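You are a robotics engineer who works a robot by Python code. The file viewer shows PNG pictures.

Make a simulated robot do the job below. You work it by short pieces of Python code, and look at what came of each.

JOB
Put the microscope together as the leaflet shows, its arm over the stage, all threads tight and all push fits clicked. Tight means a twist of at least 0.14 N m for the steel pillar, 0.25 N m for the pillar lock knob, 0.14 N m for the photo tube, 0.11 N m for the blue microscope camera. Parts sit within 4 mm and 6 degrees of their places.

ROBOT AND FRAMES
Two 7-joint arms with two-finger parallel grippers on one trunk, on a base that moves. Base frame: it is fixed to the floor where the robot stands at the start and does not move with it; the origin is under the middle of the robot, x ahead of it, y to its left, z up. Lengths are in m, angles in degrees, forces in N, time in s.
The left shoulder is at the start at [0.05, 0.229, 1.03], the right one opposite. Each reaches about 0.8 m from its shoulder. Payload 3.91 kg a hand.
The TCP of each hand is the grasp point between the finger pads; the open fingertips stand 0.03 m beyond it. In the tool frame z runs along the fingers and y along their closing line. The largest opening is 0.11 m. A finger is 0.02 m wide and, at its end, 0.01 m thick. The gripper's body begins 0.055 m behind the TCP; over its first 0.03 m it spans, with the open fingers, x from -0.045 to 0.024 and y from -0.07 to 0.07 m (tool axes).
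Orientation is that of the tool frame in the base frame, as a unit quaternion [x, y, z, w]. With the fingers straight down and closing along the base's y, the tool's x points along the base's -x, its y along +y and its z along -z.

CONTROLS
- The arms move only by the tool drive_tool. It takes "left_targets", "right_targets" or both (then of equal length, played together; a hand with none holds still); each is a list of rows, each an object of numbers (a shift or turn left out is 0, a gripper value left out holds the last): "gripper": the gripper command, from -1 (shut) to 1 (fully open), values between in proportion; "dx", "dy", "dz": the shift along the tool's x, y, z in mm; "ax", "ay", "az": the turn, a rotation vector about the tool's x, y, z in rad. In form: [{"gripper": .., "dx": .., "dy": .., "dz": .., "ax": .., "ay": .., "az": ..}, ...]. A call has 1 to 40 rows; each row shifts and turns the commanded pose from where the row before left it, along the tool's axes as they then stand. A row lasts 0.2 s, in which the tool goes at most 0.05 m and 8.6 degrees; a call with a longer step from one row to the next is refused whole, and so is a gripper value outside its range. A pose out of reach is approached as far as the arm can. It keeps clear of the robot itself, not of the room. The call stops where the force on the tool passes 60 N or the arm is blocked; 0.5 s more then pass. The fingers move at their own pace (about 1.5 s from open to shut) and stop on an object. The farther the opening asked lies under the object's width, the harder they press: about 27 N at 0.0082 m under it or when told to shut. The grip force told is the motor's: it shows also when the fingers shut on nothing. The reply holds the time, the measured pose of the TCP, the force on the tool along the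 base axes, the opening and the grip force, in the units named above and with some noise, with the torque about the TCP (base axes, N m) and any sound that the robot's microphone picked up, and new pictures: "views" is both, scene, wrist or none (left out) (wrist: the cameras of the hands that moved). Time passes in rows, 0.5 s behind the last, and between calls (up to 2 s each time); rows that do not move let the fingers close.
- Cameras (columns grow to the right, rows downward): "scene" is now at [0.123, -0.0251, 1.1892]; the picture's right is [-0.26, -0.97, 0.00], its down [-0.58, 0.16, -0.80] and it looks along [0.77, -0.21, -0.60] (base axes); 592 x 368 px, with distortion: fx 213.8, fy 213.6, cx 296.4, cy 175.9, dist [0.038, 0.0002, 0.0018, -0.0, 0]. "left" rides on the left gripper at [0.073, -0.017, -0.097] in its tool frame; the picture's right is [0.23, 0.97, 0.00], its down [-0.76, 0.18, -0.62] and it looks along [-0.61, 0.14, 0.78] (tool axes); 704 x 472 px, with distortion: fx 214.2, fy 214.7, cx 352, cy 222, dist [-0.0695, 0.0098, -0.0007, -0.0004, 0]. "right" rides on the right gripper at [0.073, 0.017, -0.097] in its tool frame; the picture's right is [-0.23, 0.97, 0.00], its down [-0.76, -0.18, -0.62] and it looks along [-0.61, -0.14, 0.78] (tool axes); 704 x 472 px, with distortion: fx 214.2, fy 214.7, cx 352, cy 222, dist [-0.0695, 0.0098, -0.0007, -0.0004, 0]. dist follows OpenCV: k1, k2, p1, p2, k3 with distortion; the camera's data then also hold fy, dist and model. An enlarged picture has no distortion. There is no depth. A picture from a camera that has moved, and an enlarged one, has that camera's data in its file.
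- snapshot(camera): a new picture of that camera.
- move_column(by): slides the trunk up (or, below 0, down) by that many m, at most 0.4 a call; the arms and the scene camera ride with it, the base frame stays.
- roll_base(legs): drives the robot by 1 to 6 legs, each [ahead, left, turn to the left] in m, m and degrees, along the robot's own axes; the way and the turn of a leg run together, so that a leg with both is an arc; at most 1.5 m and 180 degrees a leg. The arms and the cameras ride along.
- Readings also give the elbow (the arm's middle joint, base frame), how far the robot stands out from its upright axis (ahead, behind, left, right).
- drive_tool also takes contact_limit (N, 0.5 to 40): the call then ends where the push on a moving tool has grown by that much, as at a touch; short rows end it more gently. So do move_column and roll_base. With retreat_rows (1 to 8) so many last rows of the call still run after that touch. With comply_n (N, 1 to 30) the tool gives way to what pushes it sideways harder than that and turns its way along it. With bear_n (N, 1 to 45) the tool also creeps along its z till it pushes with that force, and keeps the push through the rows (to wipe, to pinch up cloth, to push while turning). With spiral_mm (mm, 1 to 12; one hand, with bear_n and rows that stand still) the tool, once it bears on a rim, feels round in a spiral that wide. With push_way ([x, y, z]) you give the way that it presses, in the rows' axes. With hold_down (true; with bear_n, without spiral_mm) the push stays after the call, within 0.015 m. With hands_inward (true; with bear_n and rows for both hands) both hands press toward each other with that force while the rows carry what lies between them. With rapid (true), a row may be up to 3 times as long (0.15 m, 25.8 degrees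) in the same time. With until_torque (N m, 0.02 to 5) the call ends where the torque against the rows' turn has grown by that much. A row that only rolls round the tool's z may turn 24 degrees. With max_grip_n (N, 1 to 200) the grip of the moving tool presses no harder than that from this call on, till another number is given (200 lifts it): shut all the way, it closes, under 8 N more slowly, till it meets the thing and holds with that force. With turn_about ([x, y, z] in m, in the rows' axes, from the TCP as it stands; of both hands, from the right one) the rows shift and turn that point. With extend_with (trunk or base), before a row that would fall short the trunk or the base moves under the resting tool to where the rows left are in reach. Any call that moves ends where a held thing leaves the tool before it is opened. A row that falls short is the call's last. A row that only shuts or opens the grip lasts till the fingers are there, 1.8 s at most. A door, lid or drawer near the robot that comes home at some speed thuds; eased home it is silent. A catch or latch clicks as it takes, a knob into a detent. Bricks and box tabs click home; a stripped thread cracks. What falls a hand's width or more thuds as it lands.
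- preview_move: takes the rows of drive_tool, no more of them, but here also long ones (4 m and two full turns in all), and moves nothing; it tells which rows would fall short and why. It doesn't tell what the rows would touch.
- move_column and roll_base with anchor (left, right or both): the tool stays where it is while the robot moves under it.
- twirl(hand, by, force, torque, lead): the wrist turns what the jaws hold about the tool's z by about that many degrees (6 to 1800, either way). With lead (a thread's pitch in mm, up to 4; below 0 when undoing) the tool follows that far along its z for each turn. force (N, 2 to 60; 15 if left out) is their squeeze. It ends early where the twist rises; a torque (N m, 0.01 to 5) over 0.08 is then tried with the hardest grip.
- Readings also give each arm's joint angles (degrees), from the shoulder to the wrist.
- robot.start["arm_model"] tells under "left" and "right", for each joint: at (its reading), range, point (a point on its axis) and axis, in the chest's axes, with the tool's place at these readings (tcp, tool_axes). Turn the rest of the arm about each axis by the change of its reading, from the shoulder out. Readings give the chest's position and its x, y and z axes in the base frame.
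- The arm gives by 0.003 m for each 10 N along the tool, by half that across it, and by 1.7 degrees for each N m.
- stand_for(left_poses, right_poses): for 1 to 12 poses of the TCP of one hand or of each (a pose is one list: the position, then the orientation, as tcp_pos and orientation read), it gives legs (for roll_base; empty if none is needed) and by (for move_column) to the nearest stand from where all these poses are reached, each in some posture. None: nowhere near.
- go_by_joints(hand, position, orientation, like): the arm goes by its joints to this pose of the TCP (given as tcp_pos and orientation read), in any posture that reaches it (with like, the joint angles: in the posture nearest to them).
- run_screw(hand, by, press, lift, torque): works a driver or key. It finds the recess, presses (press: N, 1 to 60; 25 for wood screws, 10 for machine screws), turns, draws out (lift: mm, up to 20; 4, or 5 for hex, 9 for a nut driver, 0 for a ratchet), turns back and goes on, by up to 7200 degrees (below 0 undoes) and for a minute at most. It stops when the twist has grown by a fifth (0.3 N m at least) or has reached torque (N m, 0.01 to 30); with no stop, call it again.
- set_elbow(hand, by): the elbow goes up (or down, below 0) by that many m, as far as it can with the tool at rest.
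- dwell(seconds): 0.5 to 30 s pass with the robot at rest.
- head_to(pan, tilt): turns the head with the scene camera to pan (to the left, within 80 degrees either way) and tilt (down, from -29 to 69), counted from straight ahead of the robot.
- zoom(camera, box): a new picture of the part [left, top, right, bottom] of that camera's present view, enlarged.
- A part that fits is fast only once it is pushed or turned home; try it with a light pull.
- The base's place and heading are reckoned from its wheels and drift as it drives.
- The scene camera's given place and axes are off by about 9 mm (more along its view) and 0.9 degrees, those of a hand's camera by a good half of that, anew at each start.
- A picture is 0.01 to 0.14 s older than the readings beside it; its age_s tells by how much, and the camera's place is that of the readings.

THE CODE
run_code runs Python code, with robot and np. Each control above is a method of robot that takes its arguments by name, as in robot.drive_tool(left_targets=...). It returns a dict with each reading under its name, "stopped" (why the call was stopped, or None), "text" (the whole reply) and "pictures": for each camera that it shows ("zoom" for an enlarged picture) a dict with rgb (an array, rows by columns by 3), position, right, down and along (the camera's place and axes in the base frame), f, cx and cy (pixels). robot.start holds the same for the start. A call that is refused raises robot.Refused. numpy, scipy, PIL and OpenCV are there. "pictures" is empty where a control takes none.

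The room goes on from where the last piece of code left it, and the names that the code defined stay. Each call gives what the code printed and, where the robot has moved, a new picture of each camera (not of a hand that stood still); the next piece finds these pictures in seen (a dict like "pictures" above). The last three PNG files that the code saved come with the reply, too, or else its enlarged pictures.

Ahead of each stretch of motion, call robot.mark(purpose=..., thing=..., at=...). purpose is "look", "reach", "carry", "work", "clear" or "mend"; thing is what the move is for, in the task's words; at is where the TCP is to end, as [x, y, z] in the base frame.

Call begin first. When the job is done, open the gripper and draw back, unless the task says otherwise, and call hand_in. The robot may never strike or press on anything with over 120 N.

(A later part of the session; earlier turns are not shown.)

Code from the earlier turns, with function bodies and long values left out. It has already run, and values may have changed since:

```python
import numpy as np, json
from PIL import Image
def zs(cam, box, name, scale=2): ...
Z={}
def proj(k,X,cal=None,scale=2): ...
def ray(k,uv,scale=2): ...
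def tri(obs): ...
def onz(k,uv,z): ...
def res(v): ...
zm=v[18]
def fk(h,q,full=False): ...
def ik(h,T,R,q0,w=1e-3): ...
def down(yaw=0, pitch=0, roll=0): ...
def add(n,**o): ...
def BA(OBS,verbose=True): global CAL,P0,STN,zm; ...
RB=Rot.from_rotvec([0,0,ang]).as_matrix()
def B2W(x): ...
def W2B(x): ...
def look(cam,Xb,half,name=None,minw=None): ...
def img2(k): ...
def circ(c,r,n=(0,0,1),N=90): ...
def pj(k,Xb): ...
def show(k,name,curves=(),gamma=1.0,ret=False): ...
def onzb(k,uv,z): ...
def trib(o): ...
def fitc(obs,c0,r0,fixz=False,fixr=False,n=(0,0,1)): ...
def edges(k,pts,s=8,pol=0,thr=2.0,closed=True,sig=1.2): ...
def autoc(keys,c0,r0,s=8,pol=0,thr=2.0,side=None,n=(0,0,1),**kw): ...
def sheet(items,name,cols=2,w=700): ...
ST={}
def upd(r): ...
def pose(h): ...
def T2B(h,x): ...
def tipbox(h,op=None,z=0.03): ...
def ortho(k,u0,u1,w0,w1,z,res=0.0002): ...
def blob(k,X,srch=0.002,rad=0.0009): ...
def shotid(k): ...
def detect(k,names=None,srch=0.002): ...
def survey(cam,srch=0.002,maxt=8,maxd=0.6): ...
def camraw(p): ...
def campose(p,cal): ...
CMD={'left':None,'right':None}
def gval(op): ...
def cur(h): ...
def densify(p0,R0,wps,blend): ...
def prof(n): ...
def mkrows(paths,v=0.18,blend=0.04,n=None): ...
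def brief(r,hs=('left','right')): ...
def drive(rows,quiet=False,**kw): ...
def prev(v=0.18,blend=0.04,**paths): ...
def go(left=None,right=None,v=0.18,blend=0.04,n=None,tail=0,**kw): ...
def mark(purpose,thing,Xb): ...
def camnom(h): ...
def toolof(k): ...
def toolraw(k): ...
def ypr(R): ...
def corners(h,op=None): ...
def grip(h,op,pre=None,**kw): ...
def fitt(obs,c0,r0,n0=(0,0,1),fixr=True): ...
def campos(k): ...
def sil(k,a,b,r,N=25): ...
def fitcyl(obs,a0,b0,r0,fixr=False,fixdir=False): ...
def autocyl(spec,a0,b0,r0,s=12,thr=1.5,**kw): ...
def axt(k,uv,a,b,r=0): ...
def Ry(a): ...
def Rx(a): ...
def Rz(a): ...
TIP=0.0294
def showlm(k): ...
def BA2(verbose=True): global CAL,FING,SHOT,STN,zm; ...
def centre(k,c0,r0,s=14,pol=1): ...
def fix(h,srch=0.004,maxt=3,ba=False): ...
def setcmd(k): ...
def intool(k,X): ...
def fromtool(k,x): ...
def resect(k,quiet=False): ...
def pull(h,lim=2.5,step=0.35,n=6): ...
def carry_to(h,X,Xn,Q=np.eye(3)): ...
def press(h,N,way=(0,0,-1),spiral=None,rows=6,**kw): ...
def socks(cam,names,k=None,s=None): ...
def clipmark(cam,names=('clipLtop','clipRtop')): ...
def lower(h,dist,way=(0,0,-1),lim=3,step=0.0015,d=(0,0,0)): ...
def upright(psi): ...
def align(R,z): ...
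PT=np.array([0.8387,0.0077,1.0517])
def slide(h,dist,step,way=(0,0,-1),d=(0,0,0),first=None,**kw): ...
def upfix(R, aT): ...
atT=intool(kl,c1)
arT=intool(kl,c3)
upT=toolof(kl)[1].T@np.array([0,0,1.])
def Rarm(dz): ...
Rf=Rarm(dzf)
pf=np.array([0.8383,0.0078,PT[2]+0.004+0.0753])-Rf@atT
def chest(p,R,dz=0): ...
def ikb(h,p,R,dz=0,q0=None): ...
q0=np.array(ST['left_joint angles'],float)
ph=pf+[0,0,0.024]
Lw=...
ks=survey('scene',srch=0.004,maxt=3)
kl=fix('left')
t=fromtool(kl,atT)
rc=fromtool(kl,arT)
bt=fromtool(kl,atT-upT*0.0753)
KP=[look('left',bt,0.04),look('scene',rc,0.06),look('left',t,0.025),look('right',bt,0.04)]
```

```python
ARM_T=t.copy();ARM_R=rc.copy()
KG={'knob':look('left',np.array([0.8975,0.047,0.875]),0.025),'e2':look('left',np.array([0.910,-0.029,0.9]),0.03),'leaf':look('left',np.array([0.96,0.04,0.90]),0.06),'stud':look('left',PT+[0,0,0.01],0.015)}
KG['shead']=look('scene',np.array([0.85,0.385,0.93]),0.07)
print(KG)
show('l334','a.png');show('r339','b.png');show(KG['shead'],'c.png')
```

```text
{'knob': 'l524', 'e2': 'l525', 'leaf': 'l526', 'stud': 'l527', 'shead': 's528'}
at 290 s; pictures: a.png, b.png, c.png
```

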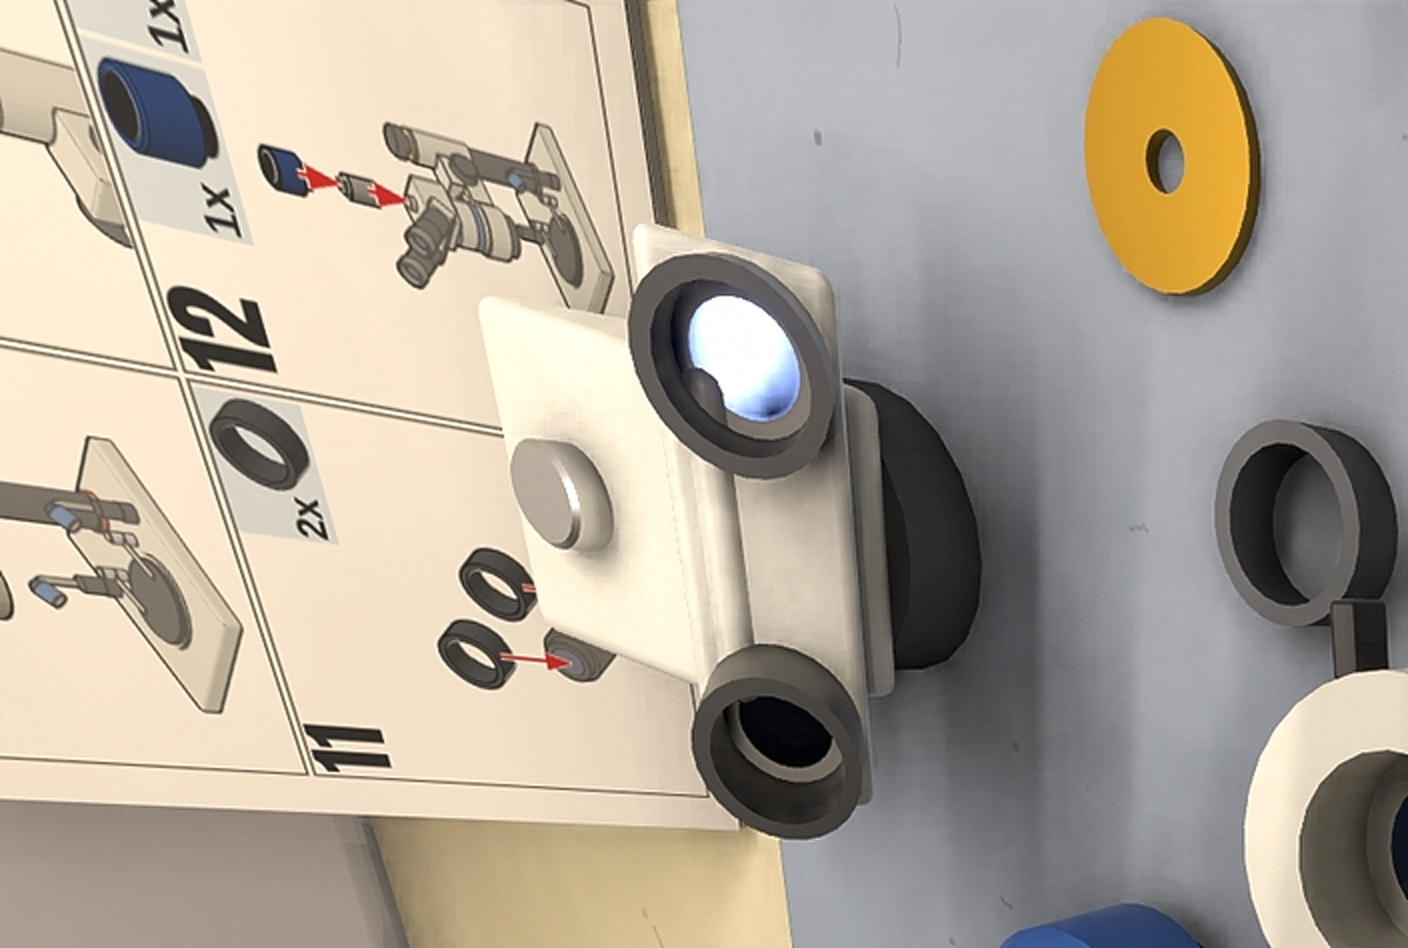

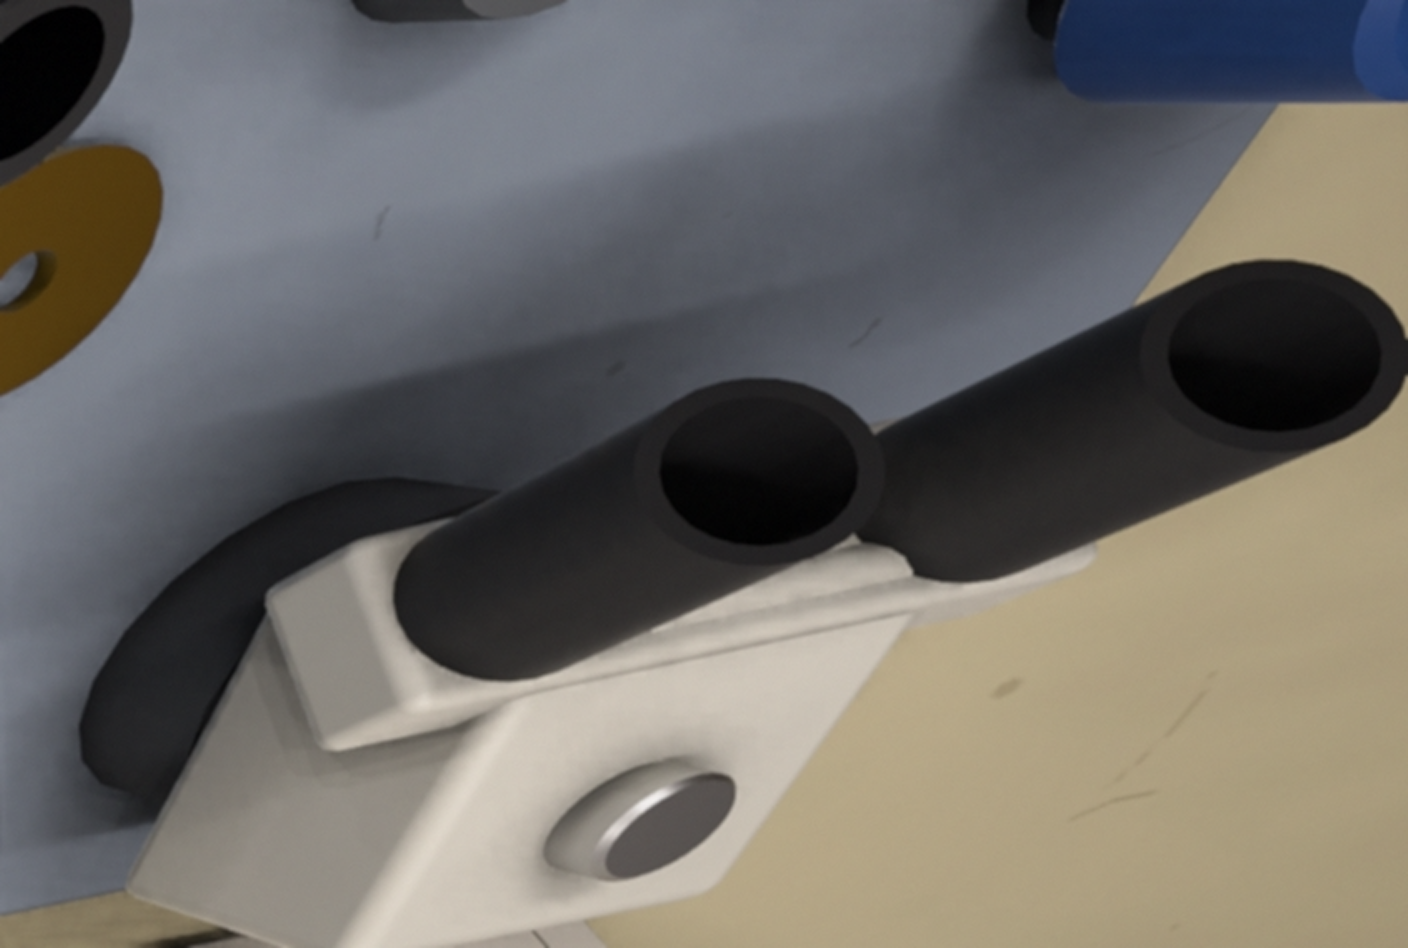

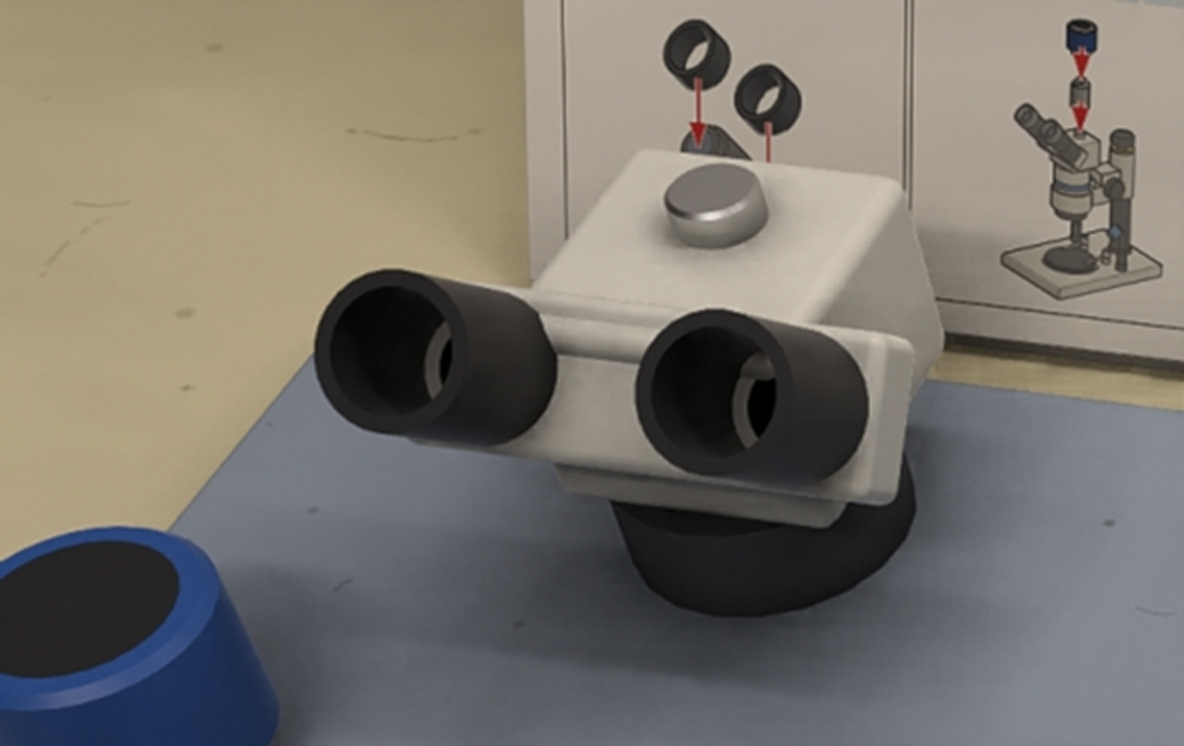

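```python
S=KG['shead']
T={'tubeR':{'l334':(735,365),'r339':(759,470),S:(714,393)},'tubeL':{'l334':(776,757),'r339':(1275,354),S:(391,351)},
'stub':{'l334':(545,494),'r339':(670,826),S:(712,189),'r400':(437,320)},
'topBR':{'l334':(482,299),S:(897,180),'r400':(500,65)},'topBL':{'l334':(528,610),S:(640,151),'r339':(708,888),'r400':(163,185)},
'botBR':{S:(942,342),'r339':(130,890)},'botFR':{'l334':(872,392),S:(830,525),'r400':(1312,335)},'botFL':{'l334':(890,692),S:(570,490)},
'topFR':{'r339':(492,712),S:(808,322),'r400':(925,412)}}
HD={}
for n,o in T.items():
    X,e=trib(o);HD[n]=X;print(n,X,np.round(e*1000,1))
show(KG['leaf'],'a.png');show(KG['knob'],'b.png')
Image.fromarray(robot.snapshot(camera='left')['pictures']['left']['rgb']).resize((1408,944),Image.LANCZOS).save('c.png')
```

```text
tubeR [0.84   0.3539 0.9423] [0.8 0.3 0.5]
tubeL [0.8403 0.4158 0.9426] [0.2 0.1 0.3]
stub [0.9028 0.3854 0.9363] [0.5 0.5 0.7 0.2]
topBR [0.9237 0.358  0.9264] [0.4 0.9 0.5]
topBL [0.9226 0.4108 0.9287] [1.8 0.7 0.8 1.1]
botBR [0.9229 0.3576 0.8872] [0.2 0.2]
botFR [0.8664 0.3572 0.8867] [0.7 0.4 0.3]
botFL [0.87   0.4144 0.8835] [0.2 0.2]
topFR [0.8785 0.3565 0.9279] [0.8 0.4 0.5]
at 290 s; pictures: a.png, b.png, c.png
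```

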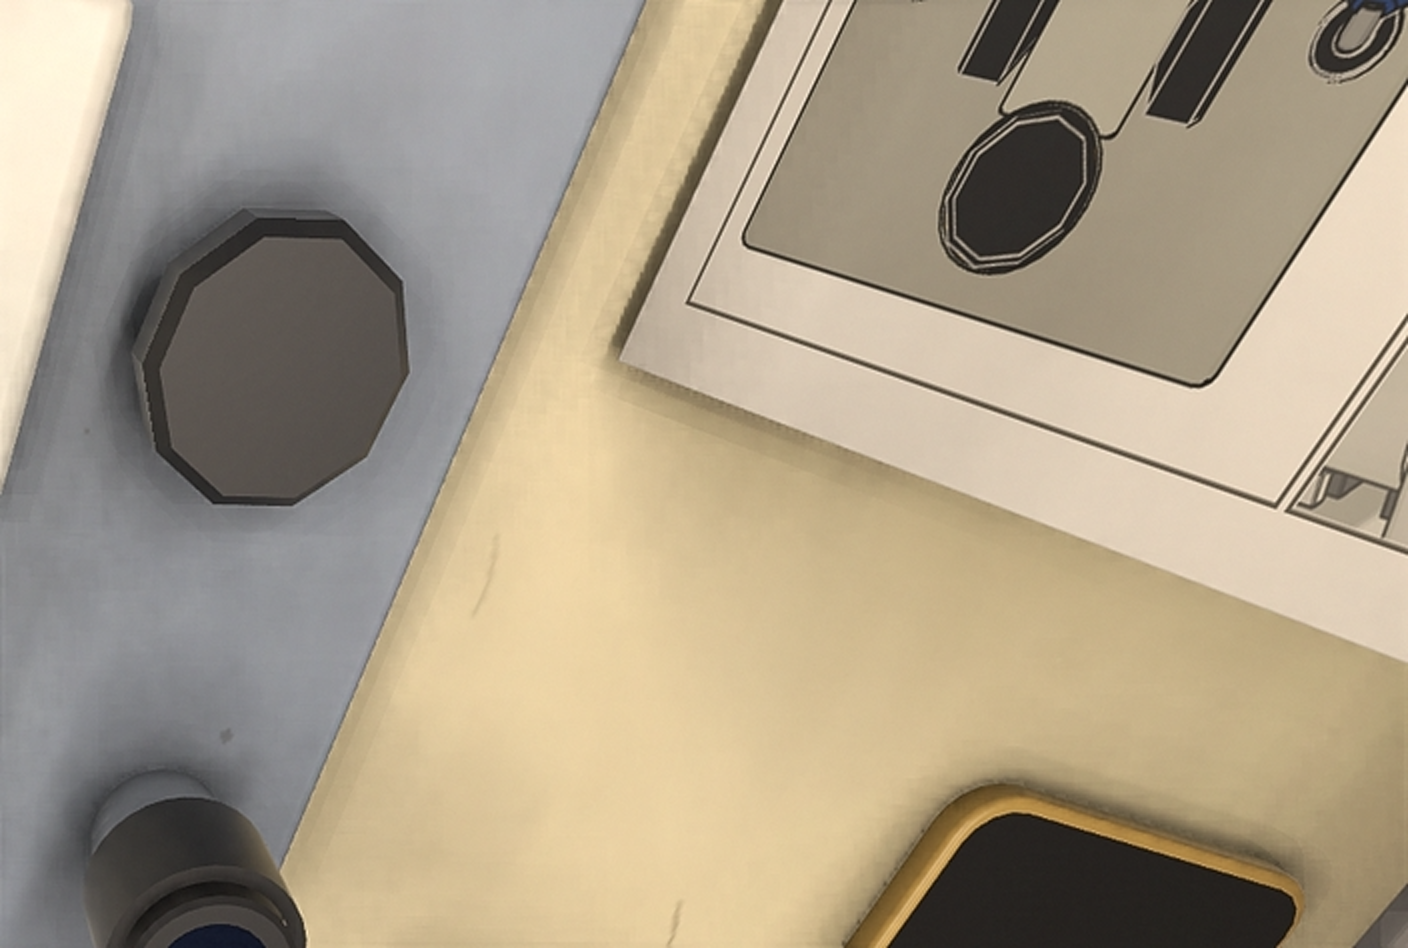

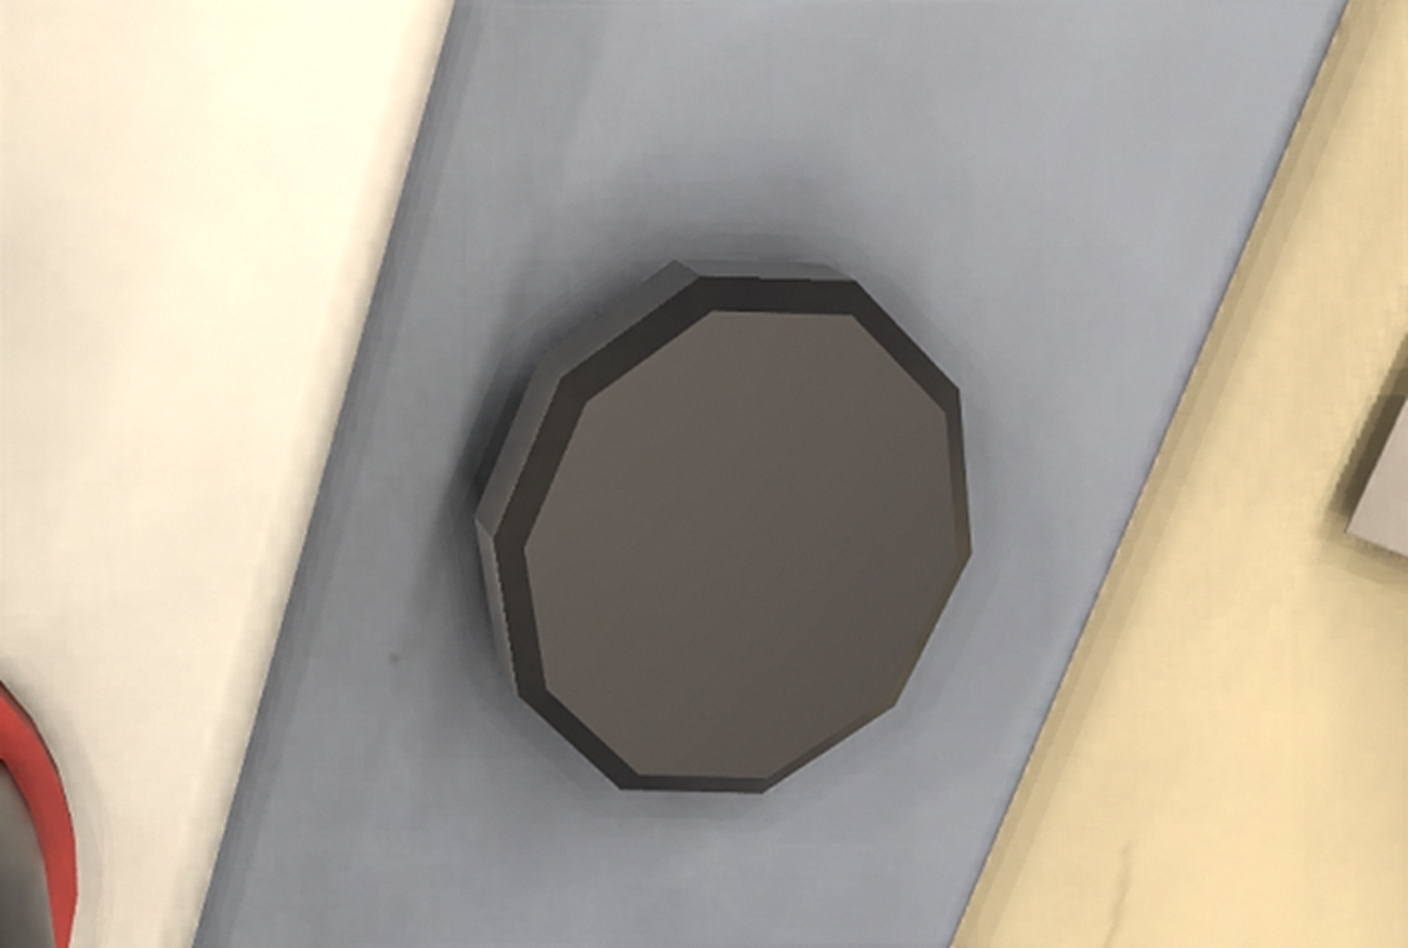

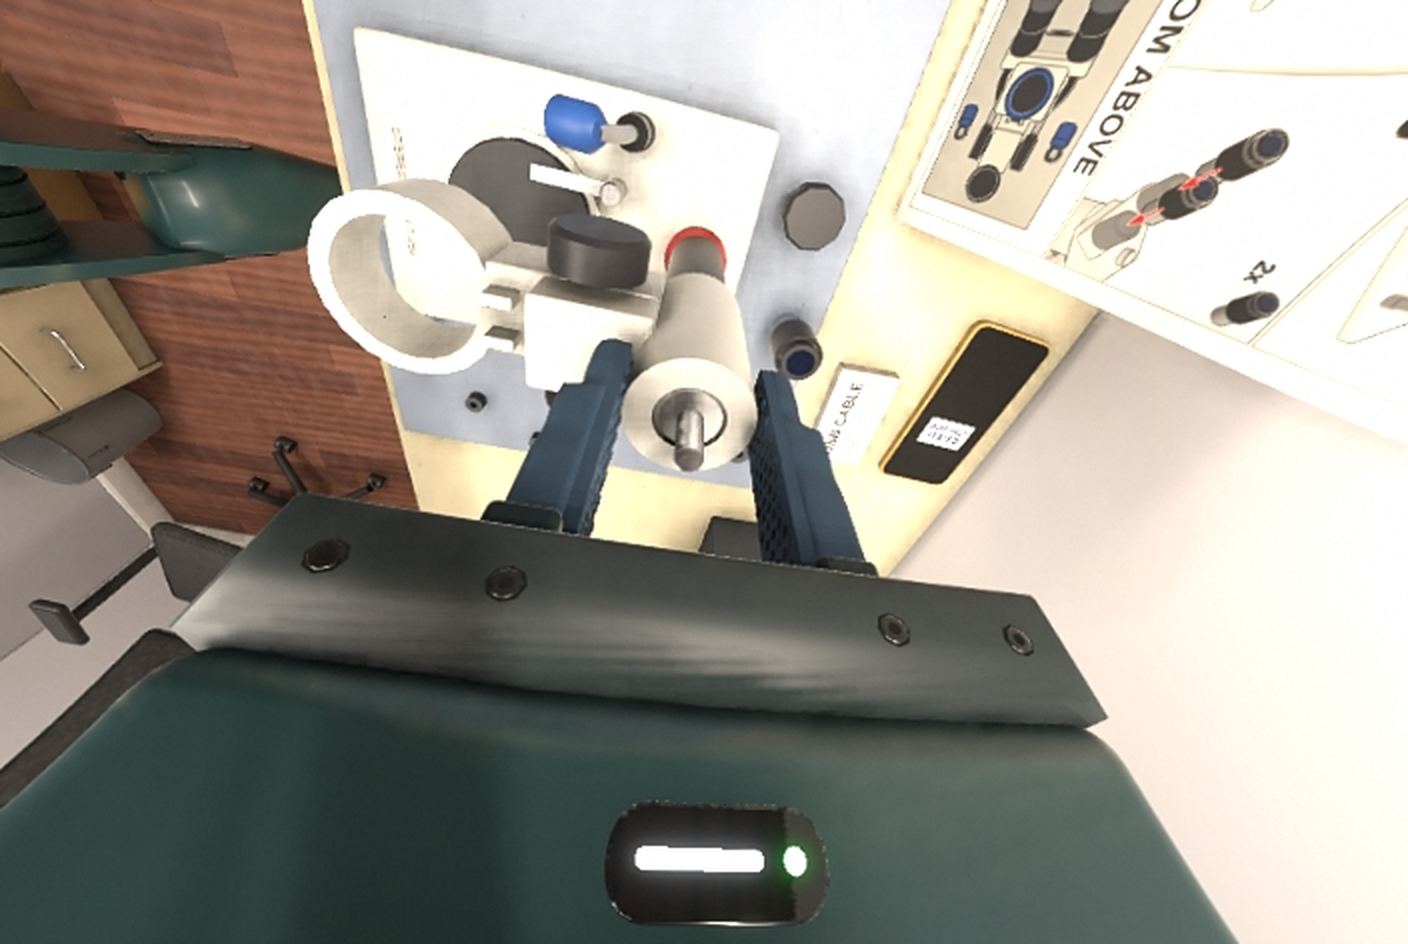

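```python
kS1=look('scene',np.array([0.98,0.08,0.92]),0.07);show(kS1,'a.png')
show('r397','b.png',gamma=0.6)
WS=np.array([0.810,0.309,0.866])
c1,r1,e,o=autoc(['l337','l334','l492','r404'],WS,0.019,s=14,side={'*':'far'});print('washer',c1,r1,e)
c2,r2,e,o=autoc(['l337','l334','l492'],c1,0.0043,s=10,side={'*':'near'},fixz=True);print('hole',c2,r2,e)
sheet([show(k,None,[circ(c1,r1),circ(c2,r2),circ(c1*[1,1,0]+[0,0,zm],r1)],ret=True) for k in ['l337','l334','l492','r404']],'c.png')
```

```text
washer [0.81   0.3084 0.866 ] 0.018873301424659632 0.07643786734973128
hole [0.8101 0.3085 0.866 ] 0.004491212918707789 0.07949825533371449
at 290 s; pictures: a.png, b.png, c.png
```

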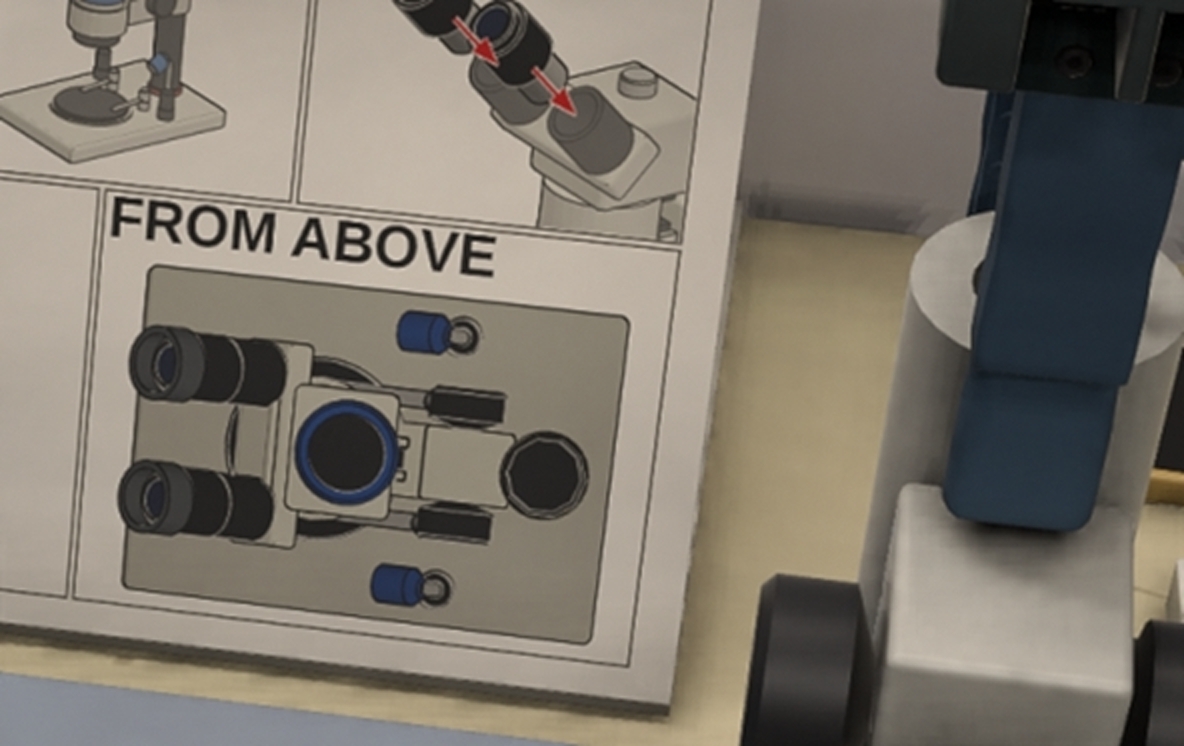

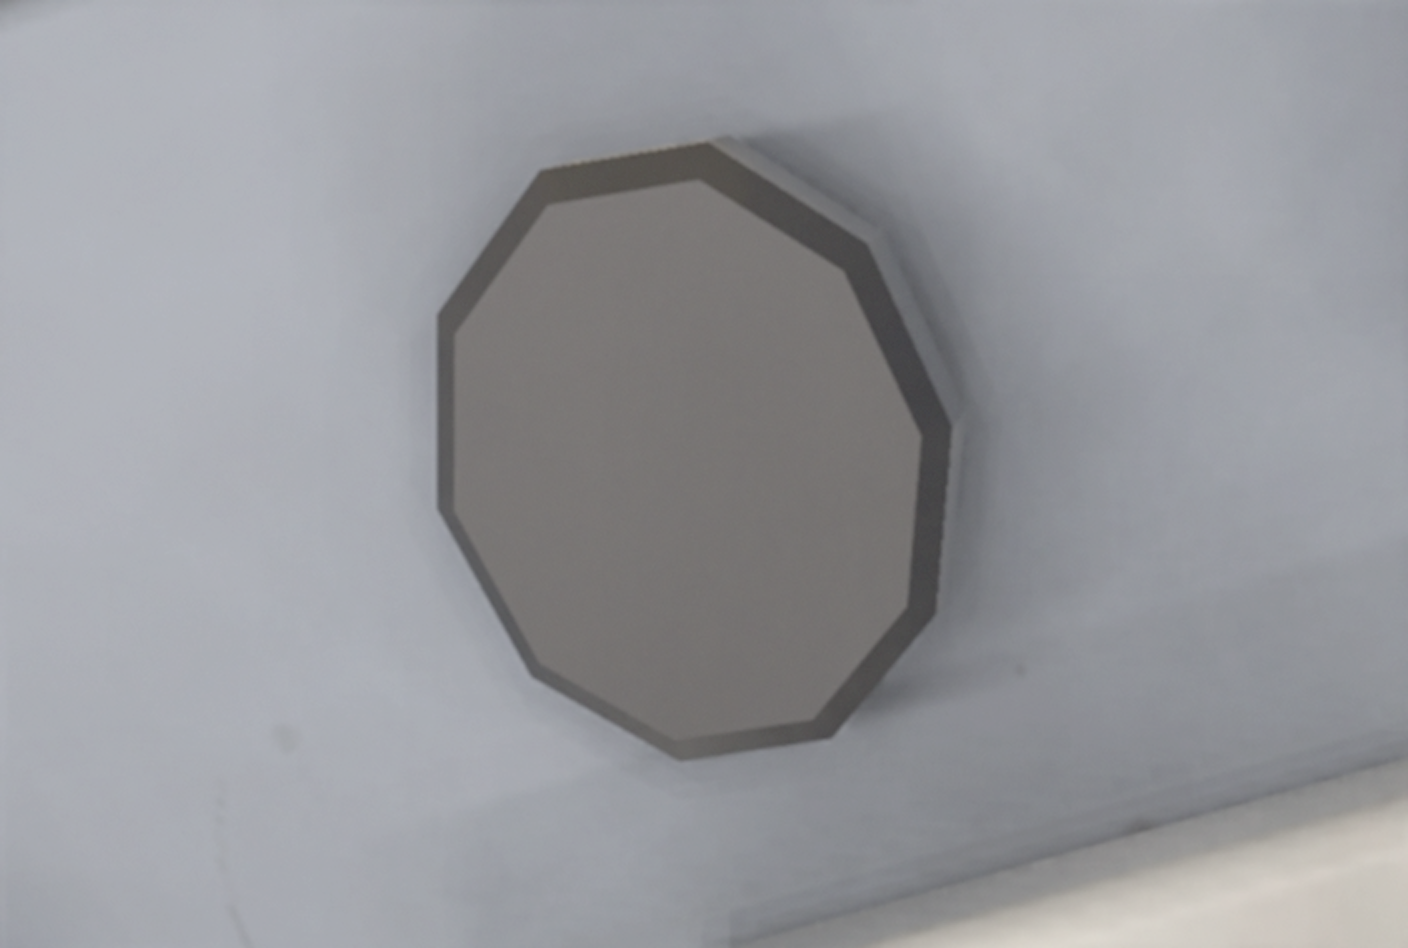

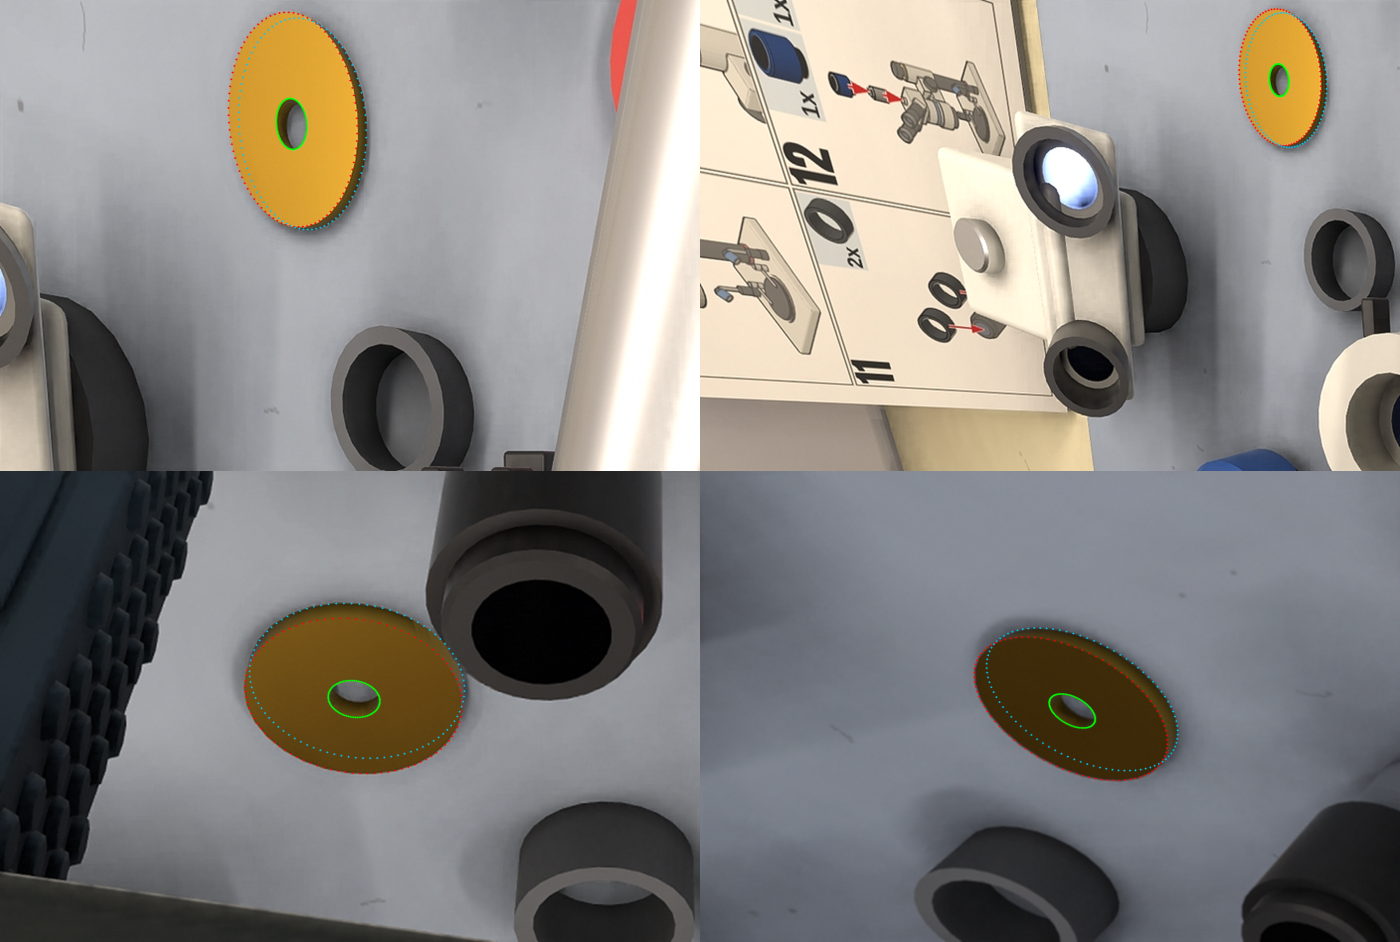

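```python
WS=(c1+c2)/2
for o in [{'l526':(621,359),kS1:(669,706)},{'l526':(688,303),kS1:(629,665)},{'l526':(1278,506),kS1:(679,252)},{'l526':(1204,386),kS1:(628,318)}]: print(trib(o))
VL=[(712,310),(852,315),(945,413),(955,560),(884,704),(765,778),(636,775),(545,685),(525,548),(587,402)]
VR=[(698,179),(845,271),(921,435),(908,607),(815,719),(678,740),(540,661),(453,505),(455,333),(547,204)]
for z in (0.881,0.882,0.883,0.884):
    A_=np.array([onzb('l524',v,z) for v in VL]);B_=np.array([onzb('r397',v,z) for v in VR])
    print(z,A_.mean(0),B_.mean(0),np.linalg.norm(A_-A_.mean(0),axis=1).mean(),np.round(np.degrees(np.arctan2(*(A_-A_.mean(0)).T[1::-1]))%36,1))
KNB=np.array([0.8975,0.047,0.883])
kk=[k for k in Z if k[0]=='l' and 440<int(k[1:])<470];print(kk)
show('l467' if 'l467' in Z else kk[-1],'a.png',[circ(KNB,0.0175),circ(KNB-[0,0,0.002],0.019),circ(KNB-[0,0,0.012],0.019),circ(KNB-[0,0,0.021],0.010)],gamma=0.7)
k=look('right',KNB,0.03,'b.png')
```

```text
(array([0.9579, 0.0565, 0.857 ]), array([0., 0.]))
(array([0.9603, 0.0658, 0.8649]), array([0.0001, 0.0001]))
(array([1.004 , 0.0659, 0.9387]), array([0., 0.]))
(array([0.995 , 0.0746, 0.9277]), array([0., 0.]))
0.881 [0.9012 0.046  0.881 ] [0.9005 0.0467 0.881 ] 0.017097606134422825 [11.2 11.2 11.3 11.5 10.  11.1 11.1 10.6 11.4 11. ]
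0.882 [0.9009 0.0461 0.882 ] [0.9006 0.0465 0.882 ] 0.017035399359218176 [11.2 11.2 11.3 11.5 10.  11.1 11.1 10.6 11.4 11. ]
0.883 [0.9007 0.0462 0.883 ] [0.9007 0.0463 0.883 ] 0.016973192584013502 [11.2 11.2 11.3 11.5 10.  11.1 11.1 10.6 11.4 11. ]
0.884 [0.9004 0.0464 0.884 ] [0.9007 0.0461 0.884 ] 0.016910985808808822 [11.2 11.2 11.3 11.5 10.  11.1 11.1 10.6 11.4 11. ]
['l443', 'l445', 'l446', 'l447', 'l449', 'l450', 'l451', 'l453', 'l454', 'l455', 'l456', 'l467', 'l468', 'l469']
at 290 s; pictures: a.png, b.png
```

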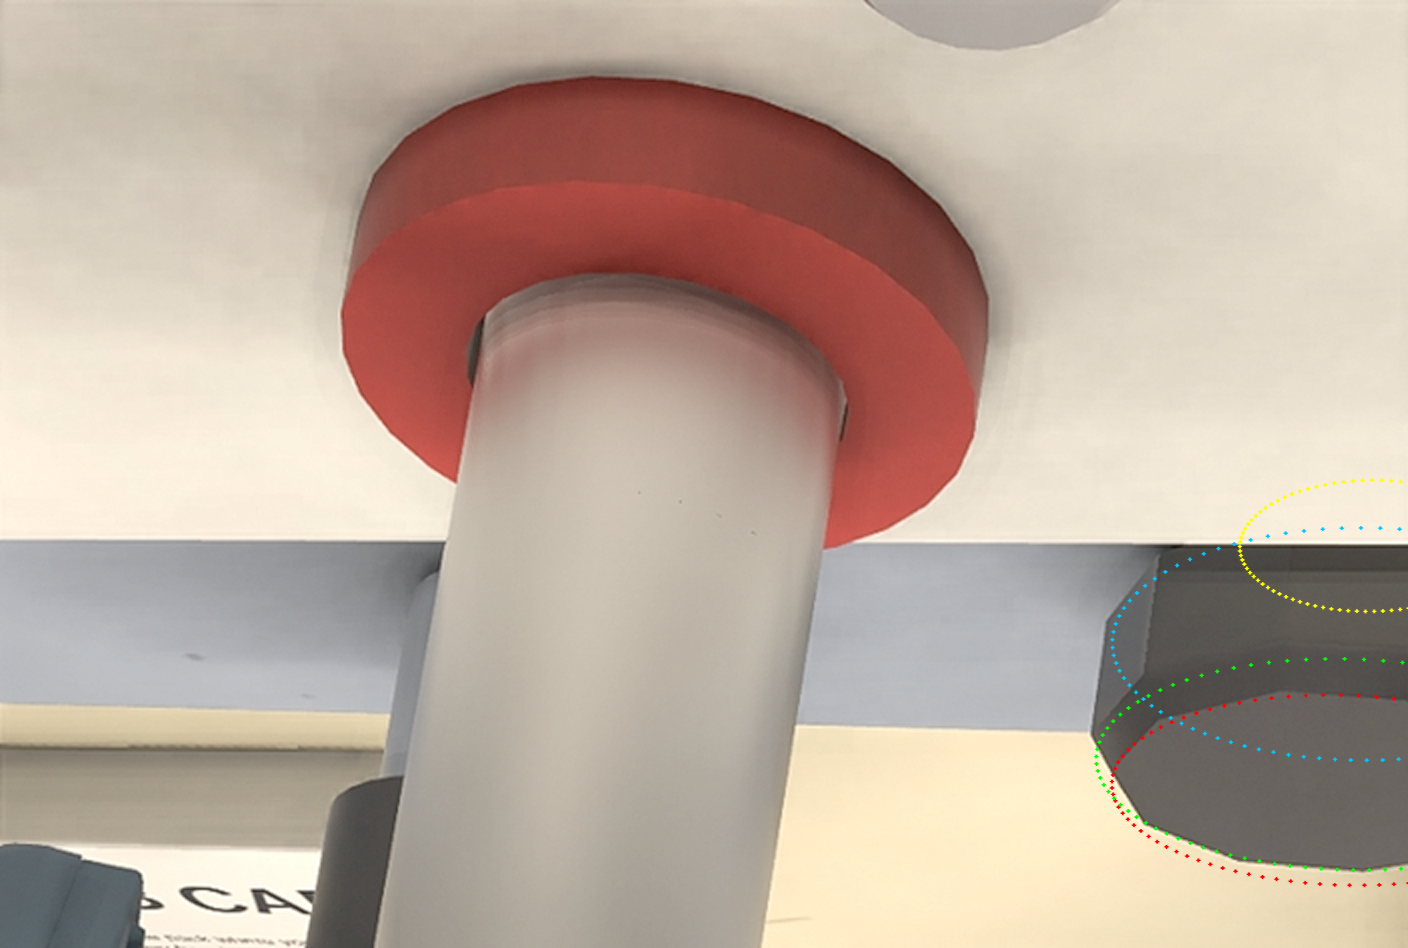

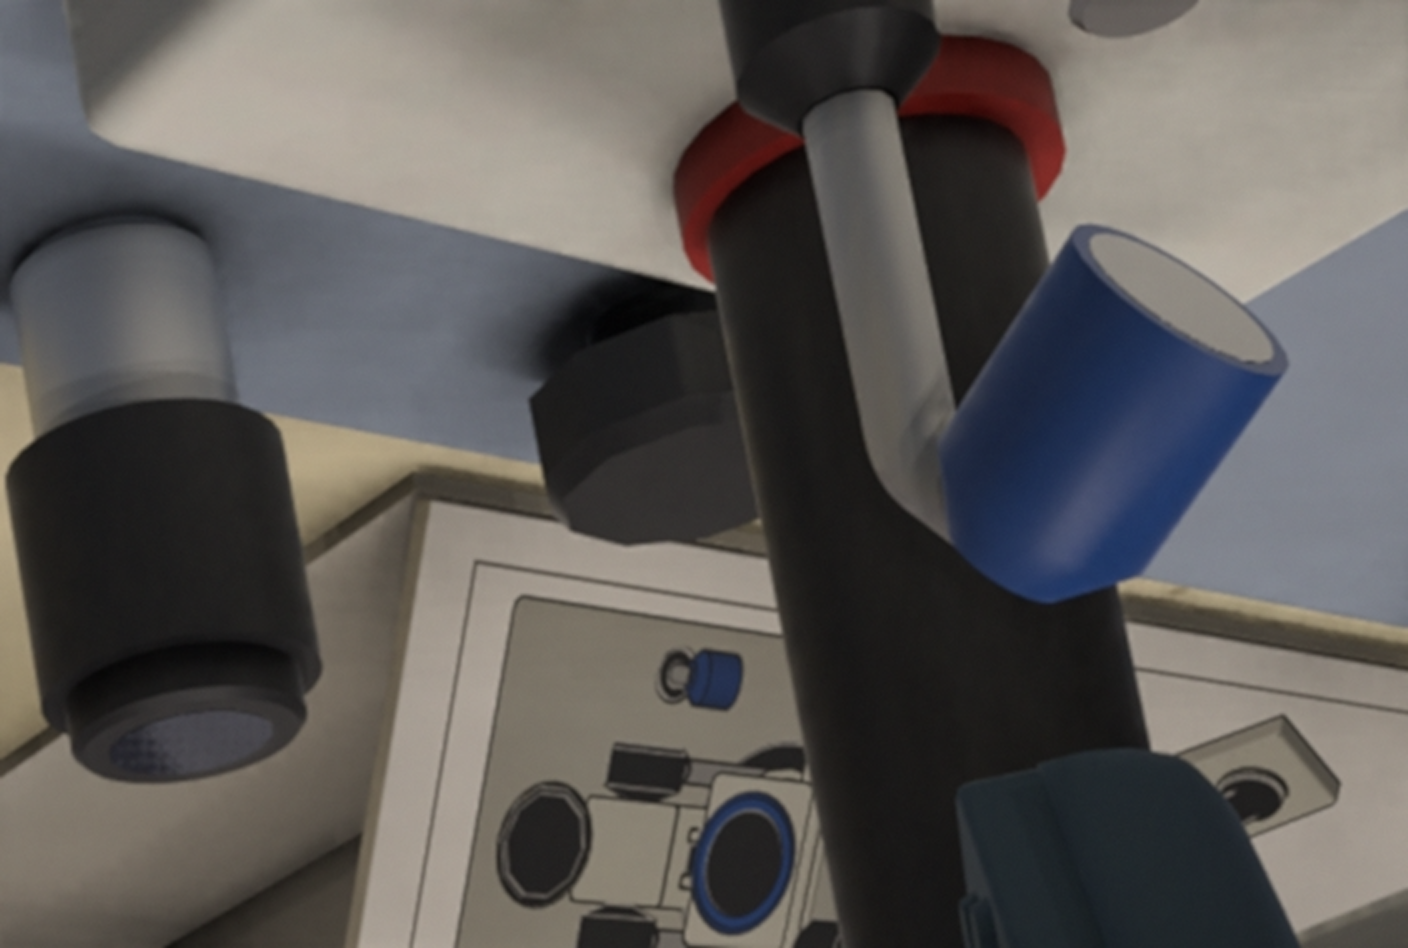

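```python
KNB=np.array([0.9007,0.0463,0.883])
p,R=toolof(kl)
k=look('scene',p+[0,0,0.11],0.13)
def tp(x): return p+np.asarray(x,float)@R.T
def boxpts(x0,x1,y0,y1,z): return np.vstack([np.linspace(tp(a),tp(b),12) for a,b in [((x0,y0,z),(x1,y0,z)),((x1,y0,z),(x1,y1,z)),((x1,y1,z),(x0,y1,z)),((x0,y1,z),(x0,y0,z))]])
show(k,'a.png',[boxpts(-0.045,0.024,-0.07,0.07,-0.055),boxpts(-0.045,0.024,-0.07,0.07,-0.085),circ(tp([0,0,-0.125]),0.04),circ(tp([0,0,-0.19]),0.045),tp([0.073,-0.017,-0.097])],gamma=0.6)
show(k,'b.png',gamma=0.6)
```

```text
at 290 s; pictures: a.png, b.png
```

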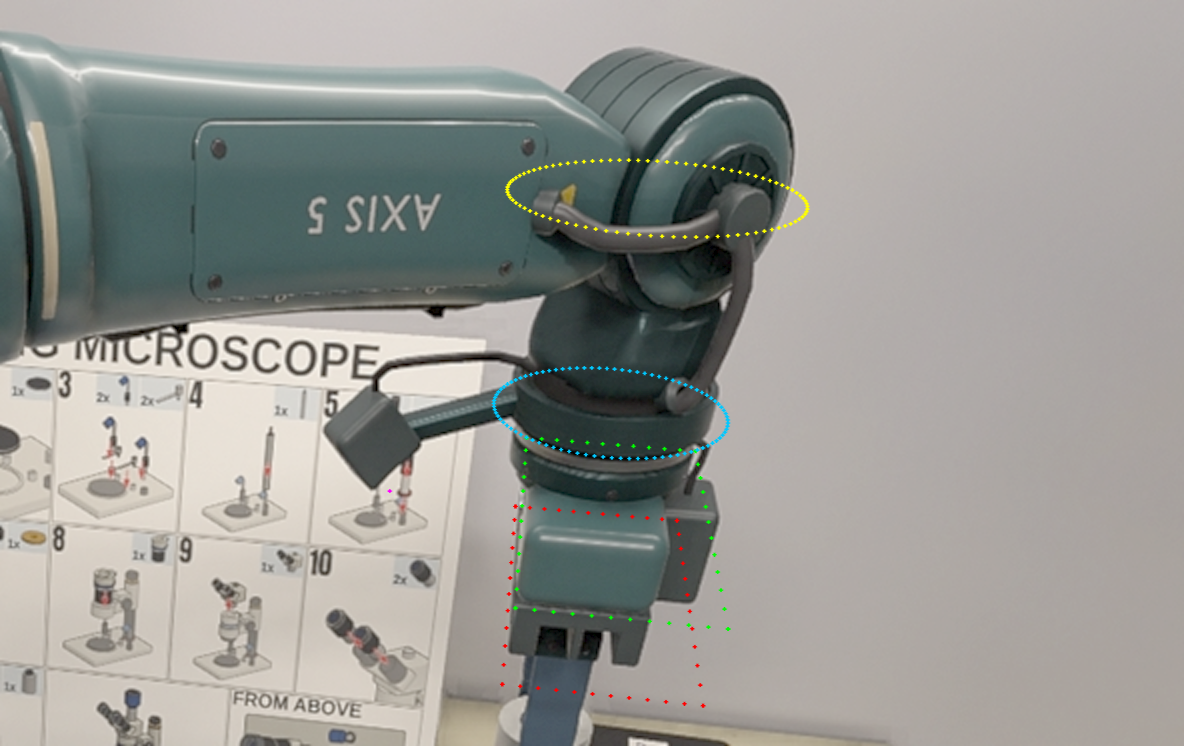

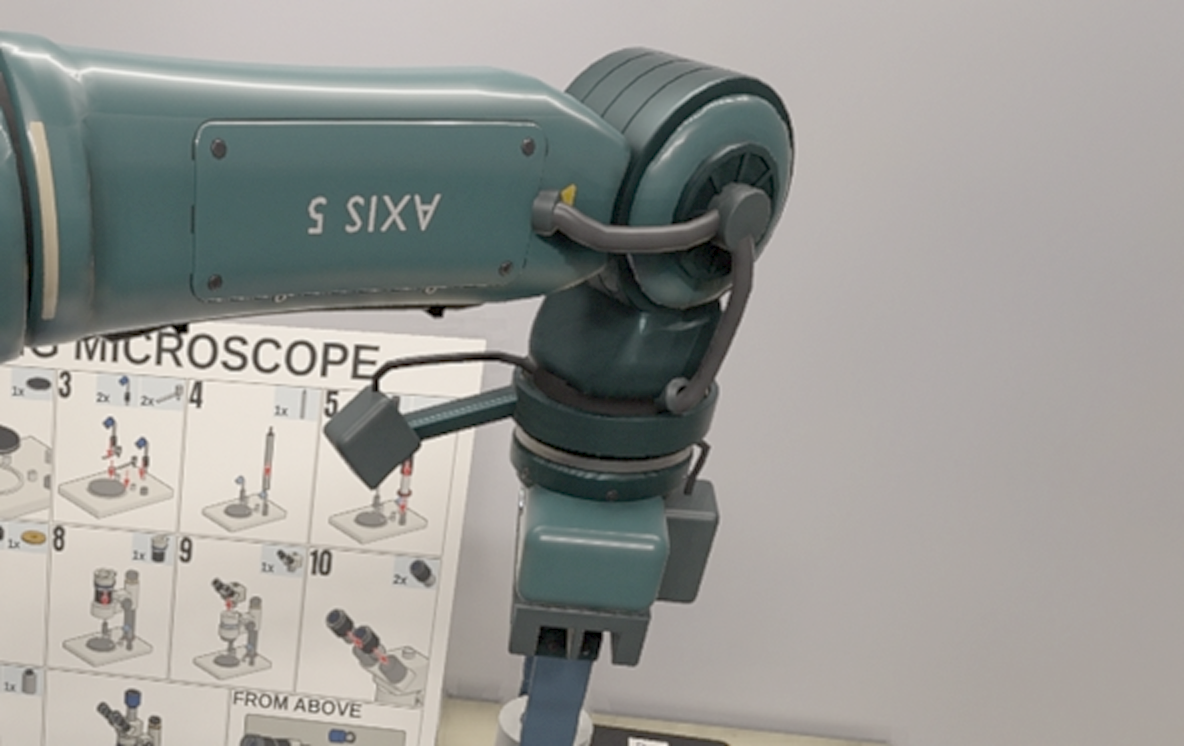

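```python
CMD['left']=toolof(kl);p,R=cur('left')
RW=down(-120);pW=np.array([WS[0],WS[1],zm+TIP+0.006])
Lw=[(p+[0,0.06,0.012],R),(np.array([0.815,0.29,0.985]),down(-116),0.048),(pW+[0,0,0.02],RW),(pW,RW)]
prev(left=Lw)
mark('clear','arm',p+[0,0.06,0.012])
r=grip('left',0.054)
mark('reach','brass washer',pW-[0,0,0.005])
r=go(left=Lw)
kl=fix('left');k=look('left',WS,0.03)
c1,r1,e,o=autoc([k],WS,0.0189,s=14,side={'*':'far'},fixz=True);print(c1,r1,e,intool(kl,c1));show(k,'a.png',[circ(c1,r1)])
ks=survey('scene',srch=0.004,maxt=3);resect(ks[0]);k=look('scene',ARM_R,0.04);print(autoc([k],ARM_R,0.026,s=12,fixz=True)[:3])
```

```text
14 every row is in reach
t=291.2 stopped=None
 left p=[0.8379 0.0089 1.061 ] ypr=[-90.01  -0.34   0.12] F=[-0.   0.1 -0.1] T=[-0.    0.01  0.  ] op=0.0539 g=0.2 q=[105, -2, -105, 58, -69, 86, 146]
 left_mean force: [0.28, 0.21, -0.64] | right_mean force: [-0.53, -0.01, 0.19] | left joints allow a turn about the tool's z of: [320.0, -30.0]
t=294.5 stopped=None
 left p=[0.8113 0.3081 0.8951] ypr=[-119.77    0.21   -0.09] F=[ 0.2  0.5 -0.3] T=[0.02 0.01 0.  ] op=0.0477 g=0.1 q=[94, 44, -115, 87, -85, 68, 101]
 left joints allow a turn about the tool's z of: [270.0, -70.0]
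  err left [ 1.2 -0.4 -2.4] [-0.14  0.18  0.23] rows 14
left ['l532', 'l533', 'l534'] []
 NO LANDMARKS
 tool [0.8126 0.3086 0.8946] -raw [0. 0. 0.] -tcp [ 1.3  0.5 -0.5] ypr [-119.88    0.21   -0.08]
[0.812  0.3095 0.866 ] 0.018871339007314678 0.03507361186832771 [ 0.0006 -0.001   0.0286]
scene ['s536', 's537'] ['m23', 'm24', 'm30', 'm31', 'n2', 'm28', 'm32', 'n7b']
 resect 8 res [0.2 0.3 0.2 0.2 0.2 0.5 0.3 1.3]
(array([0.7325, 0.0089, 1.0077]), np.float64(0.026066255718427446), np.float64(0.08599438719825078))
at 294 s; pictures: scene, left, a.png
```

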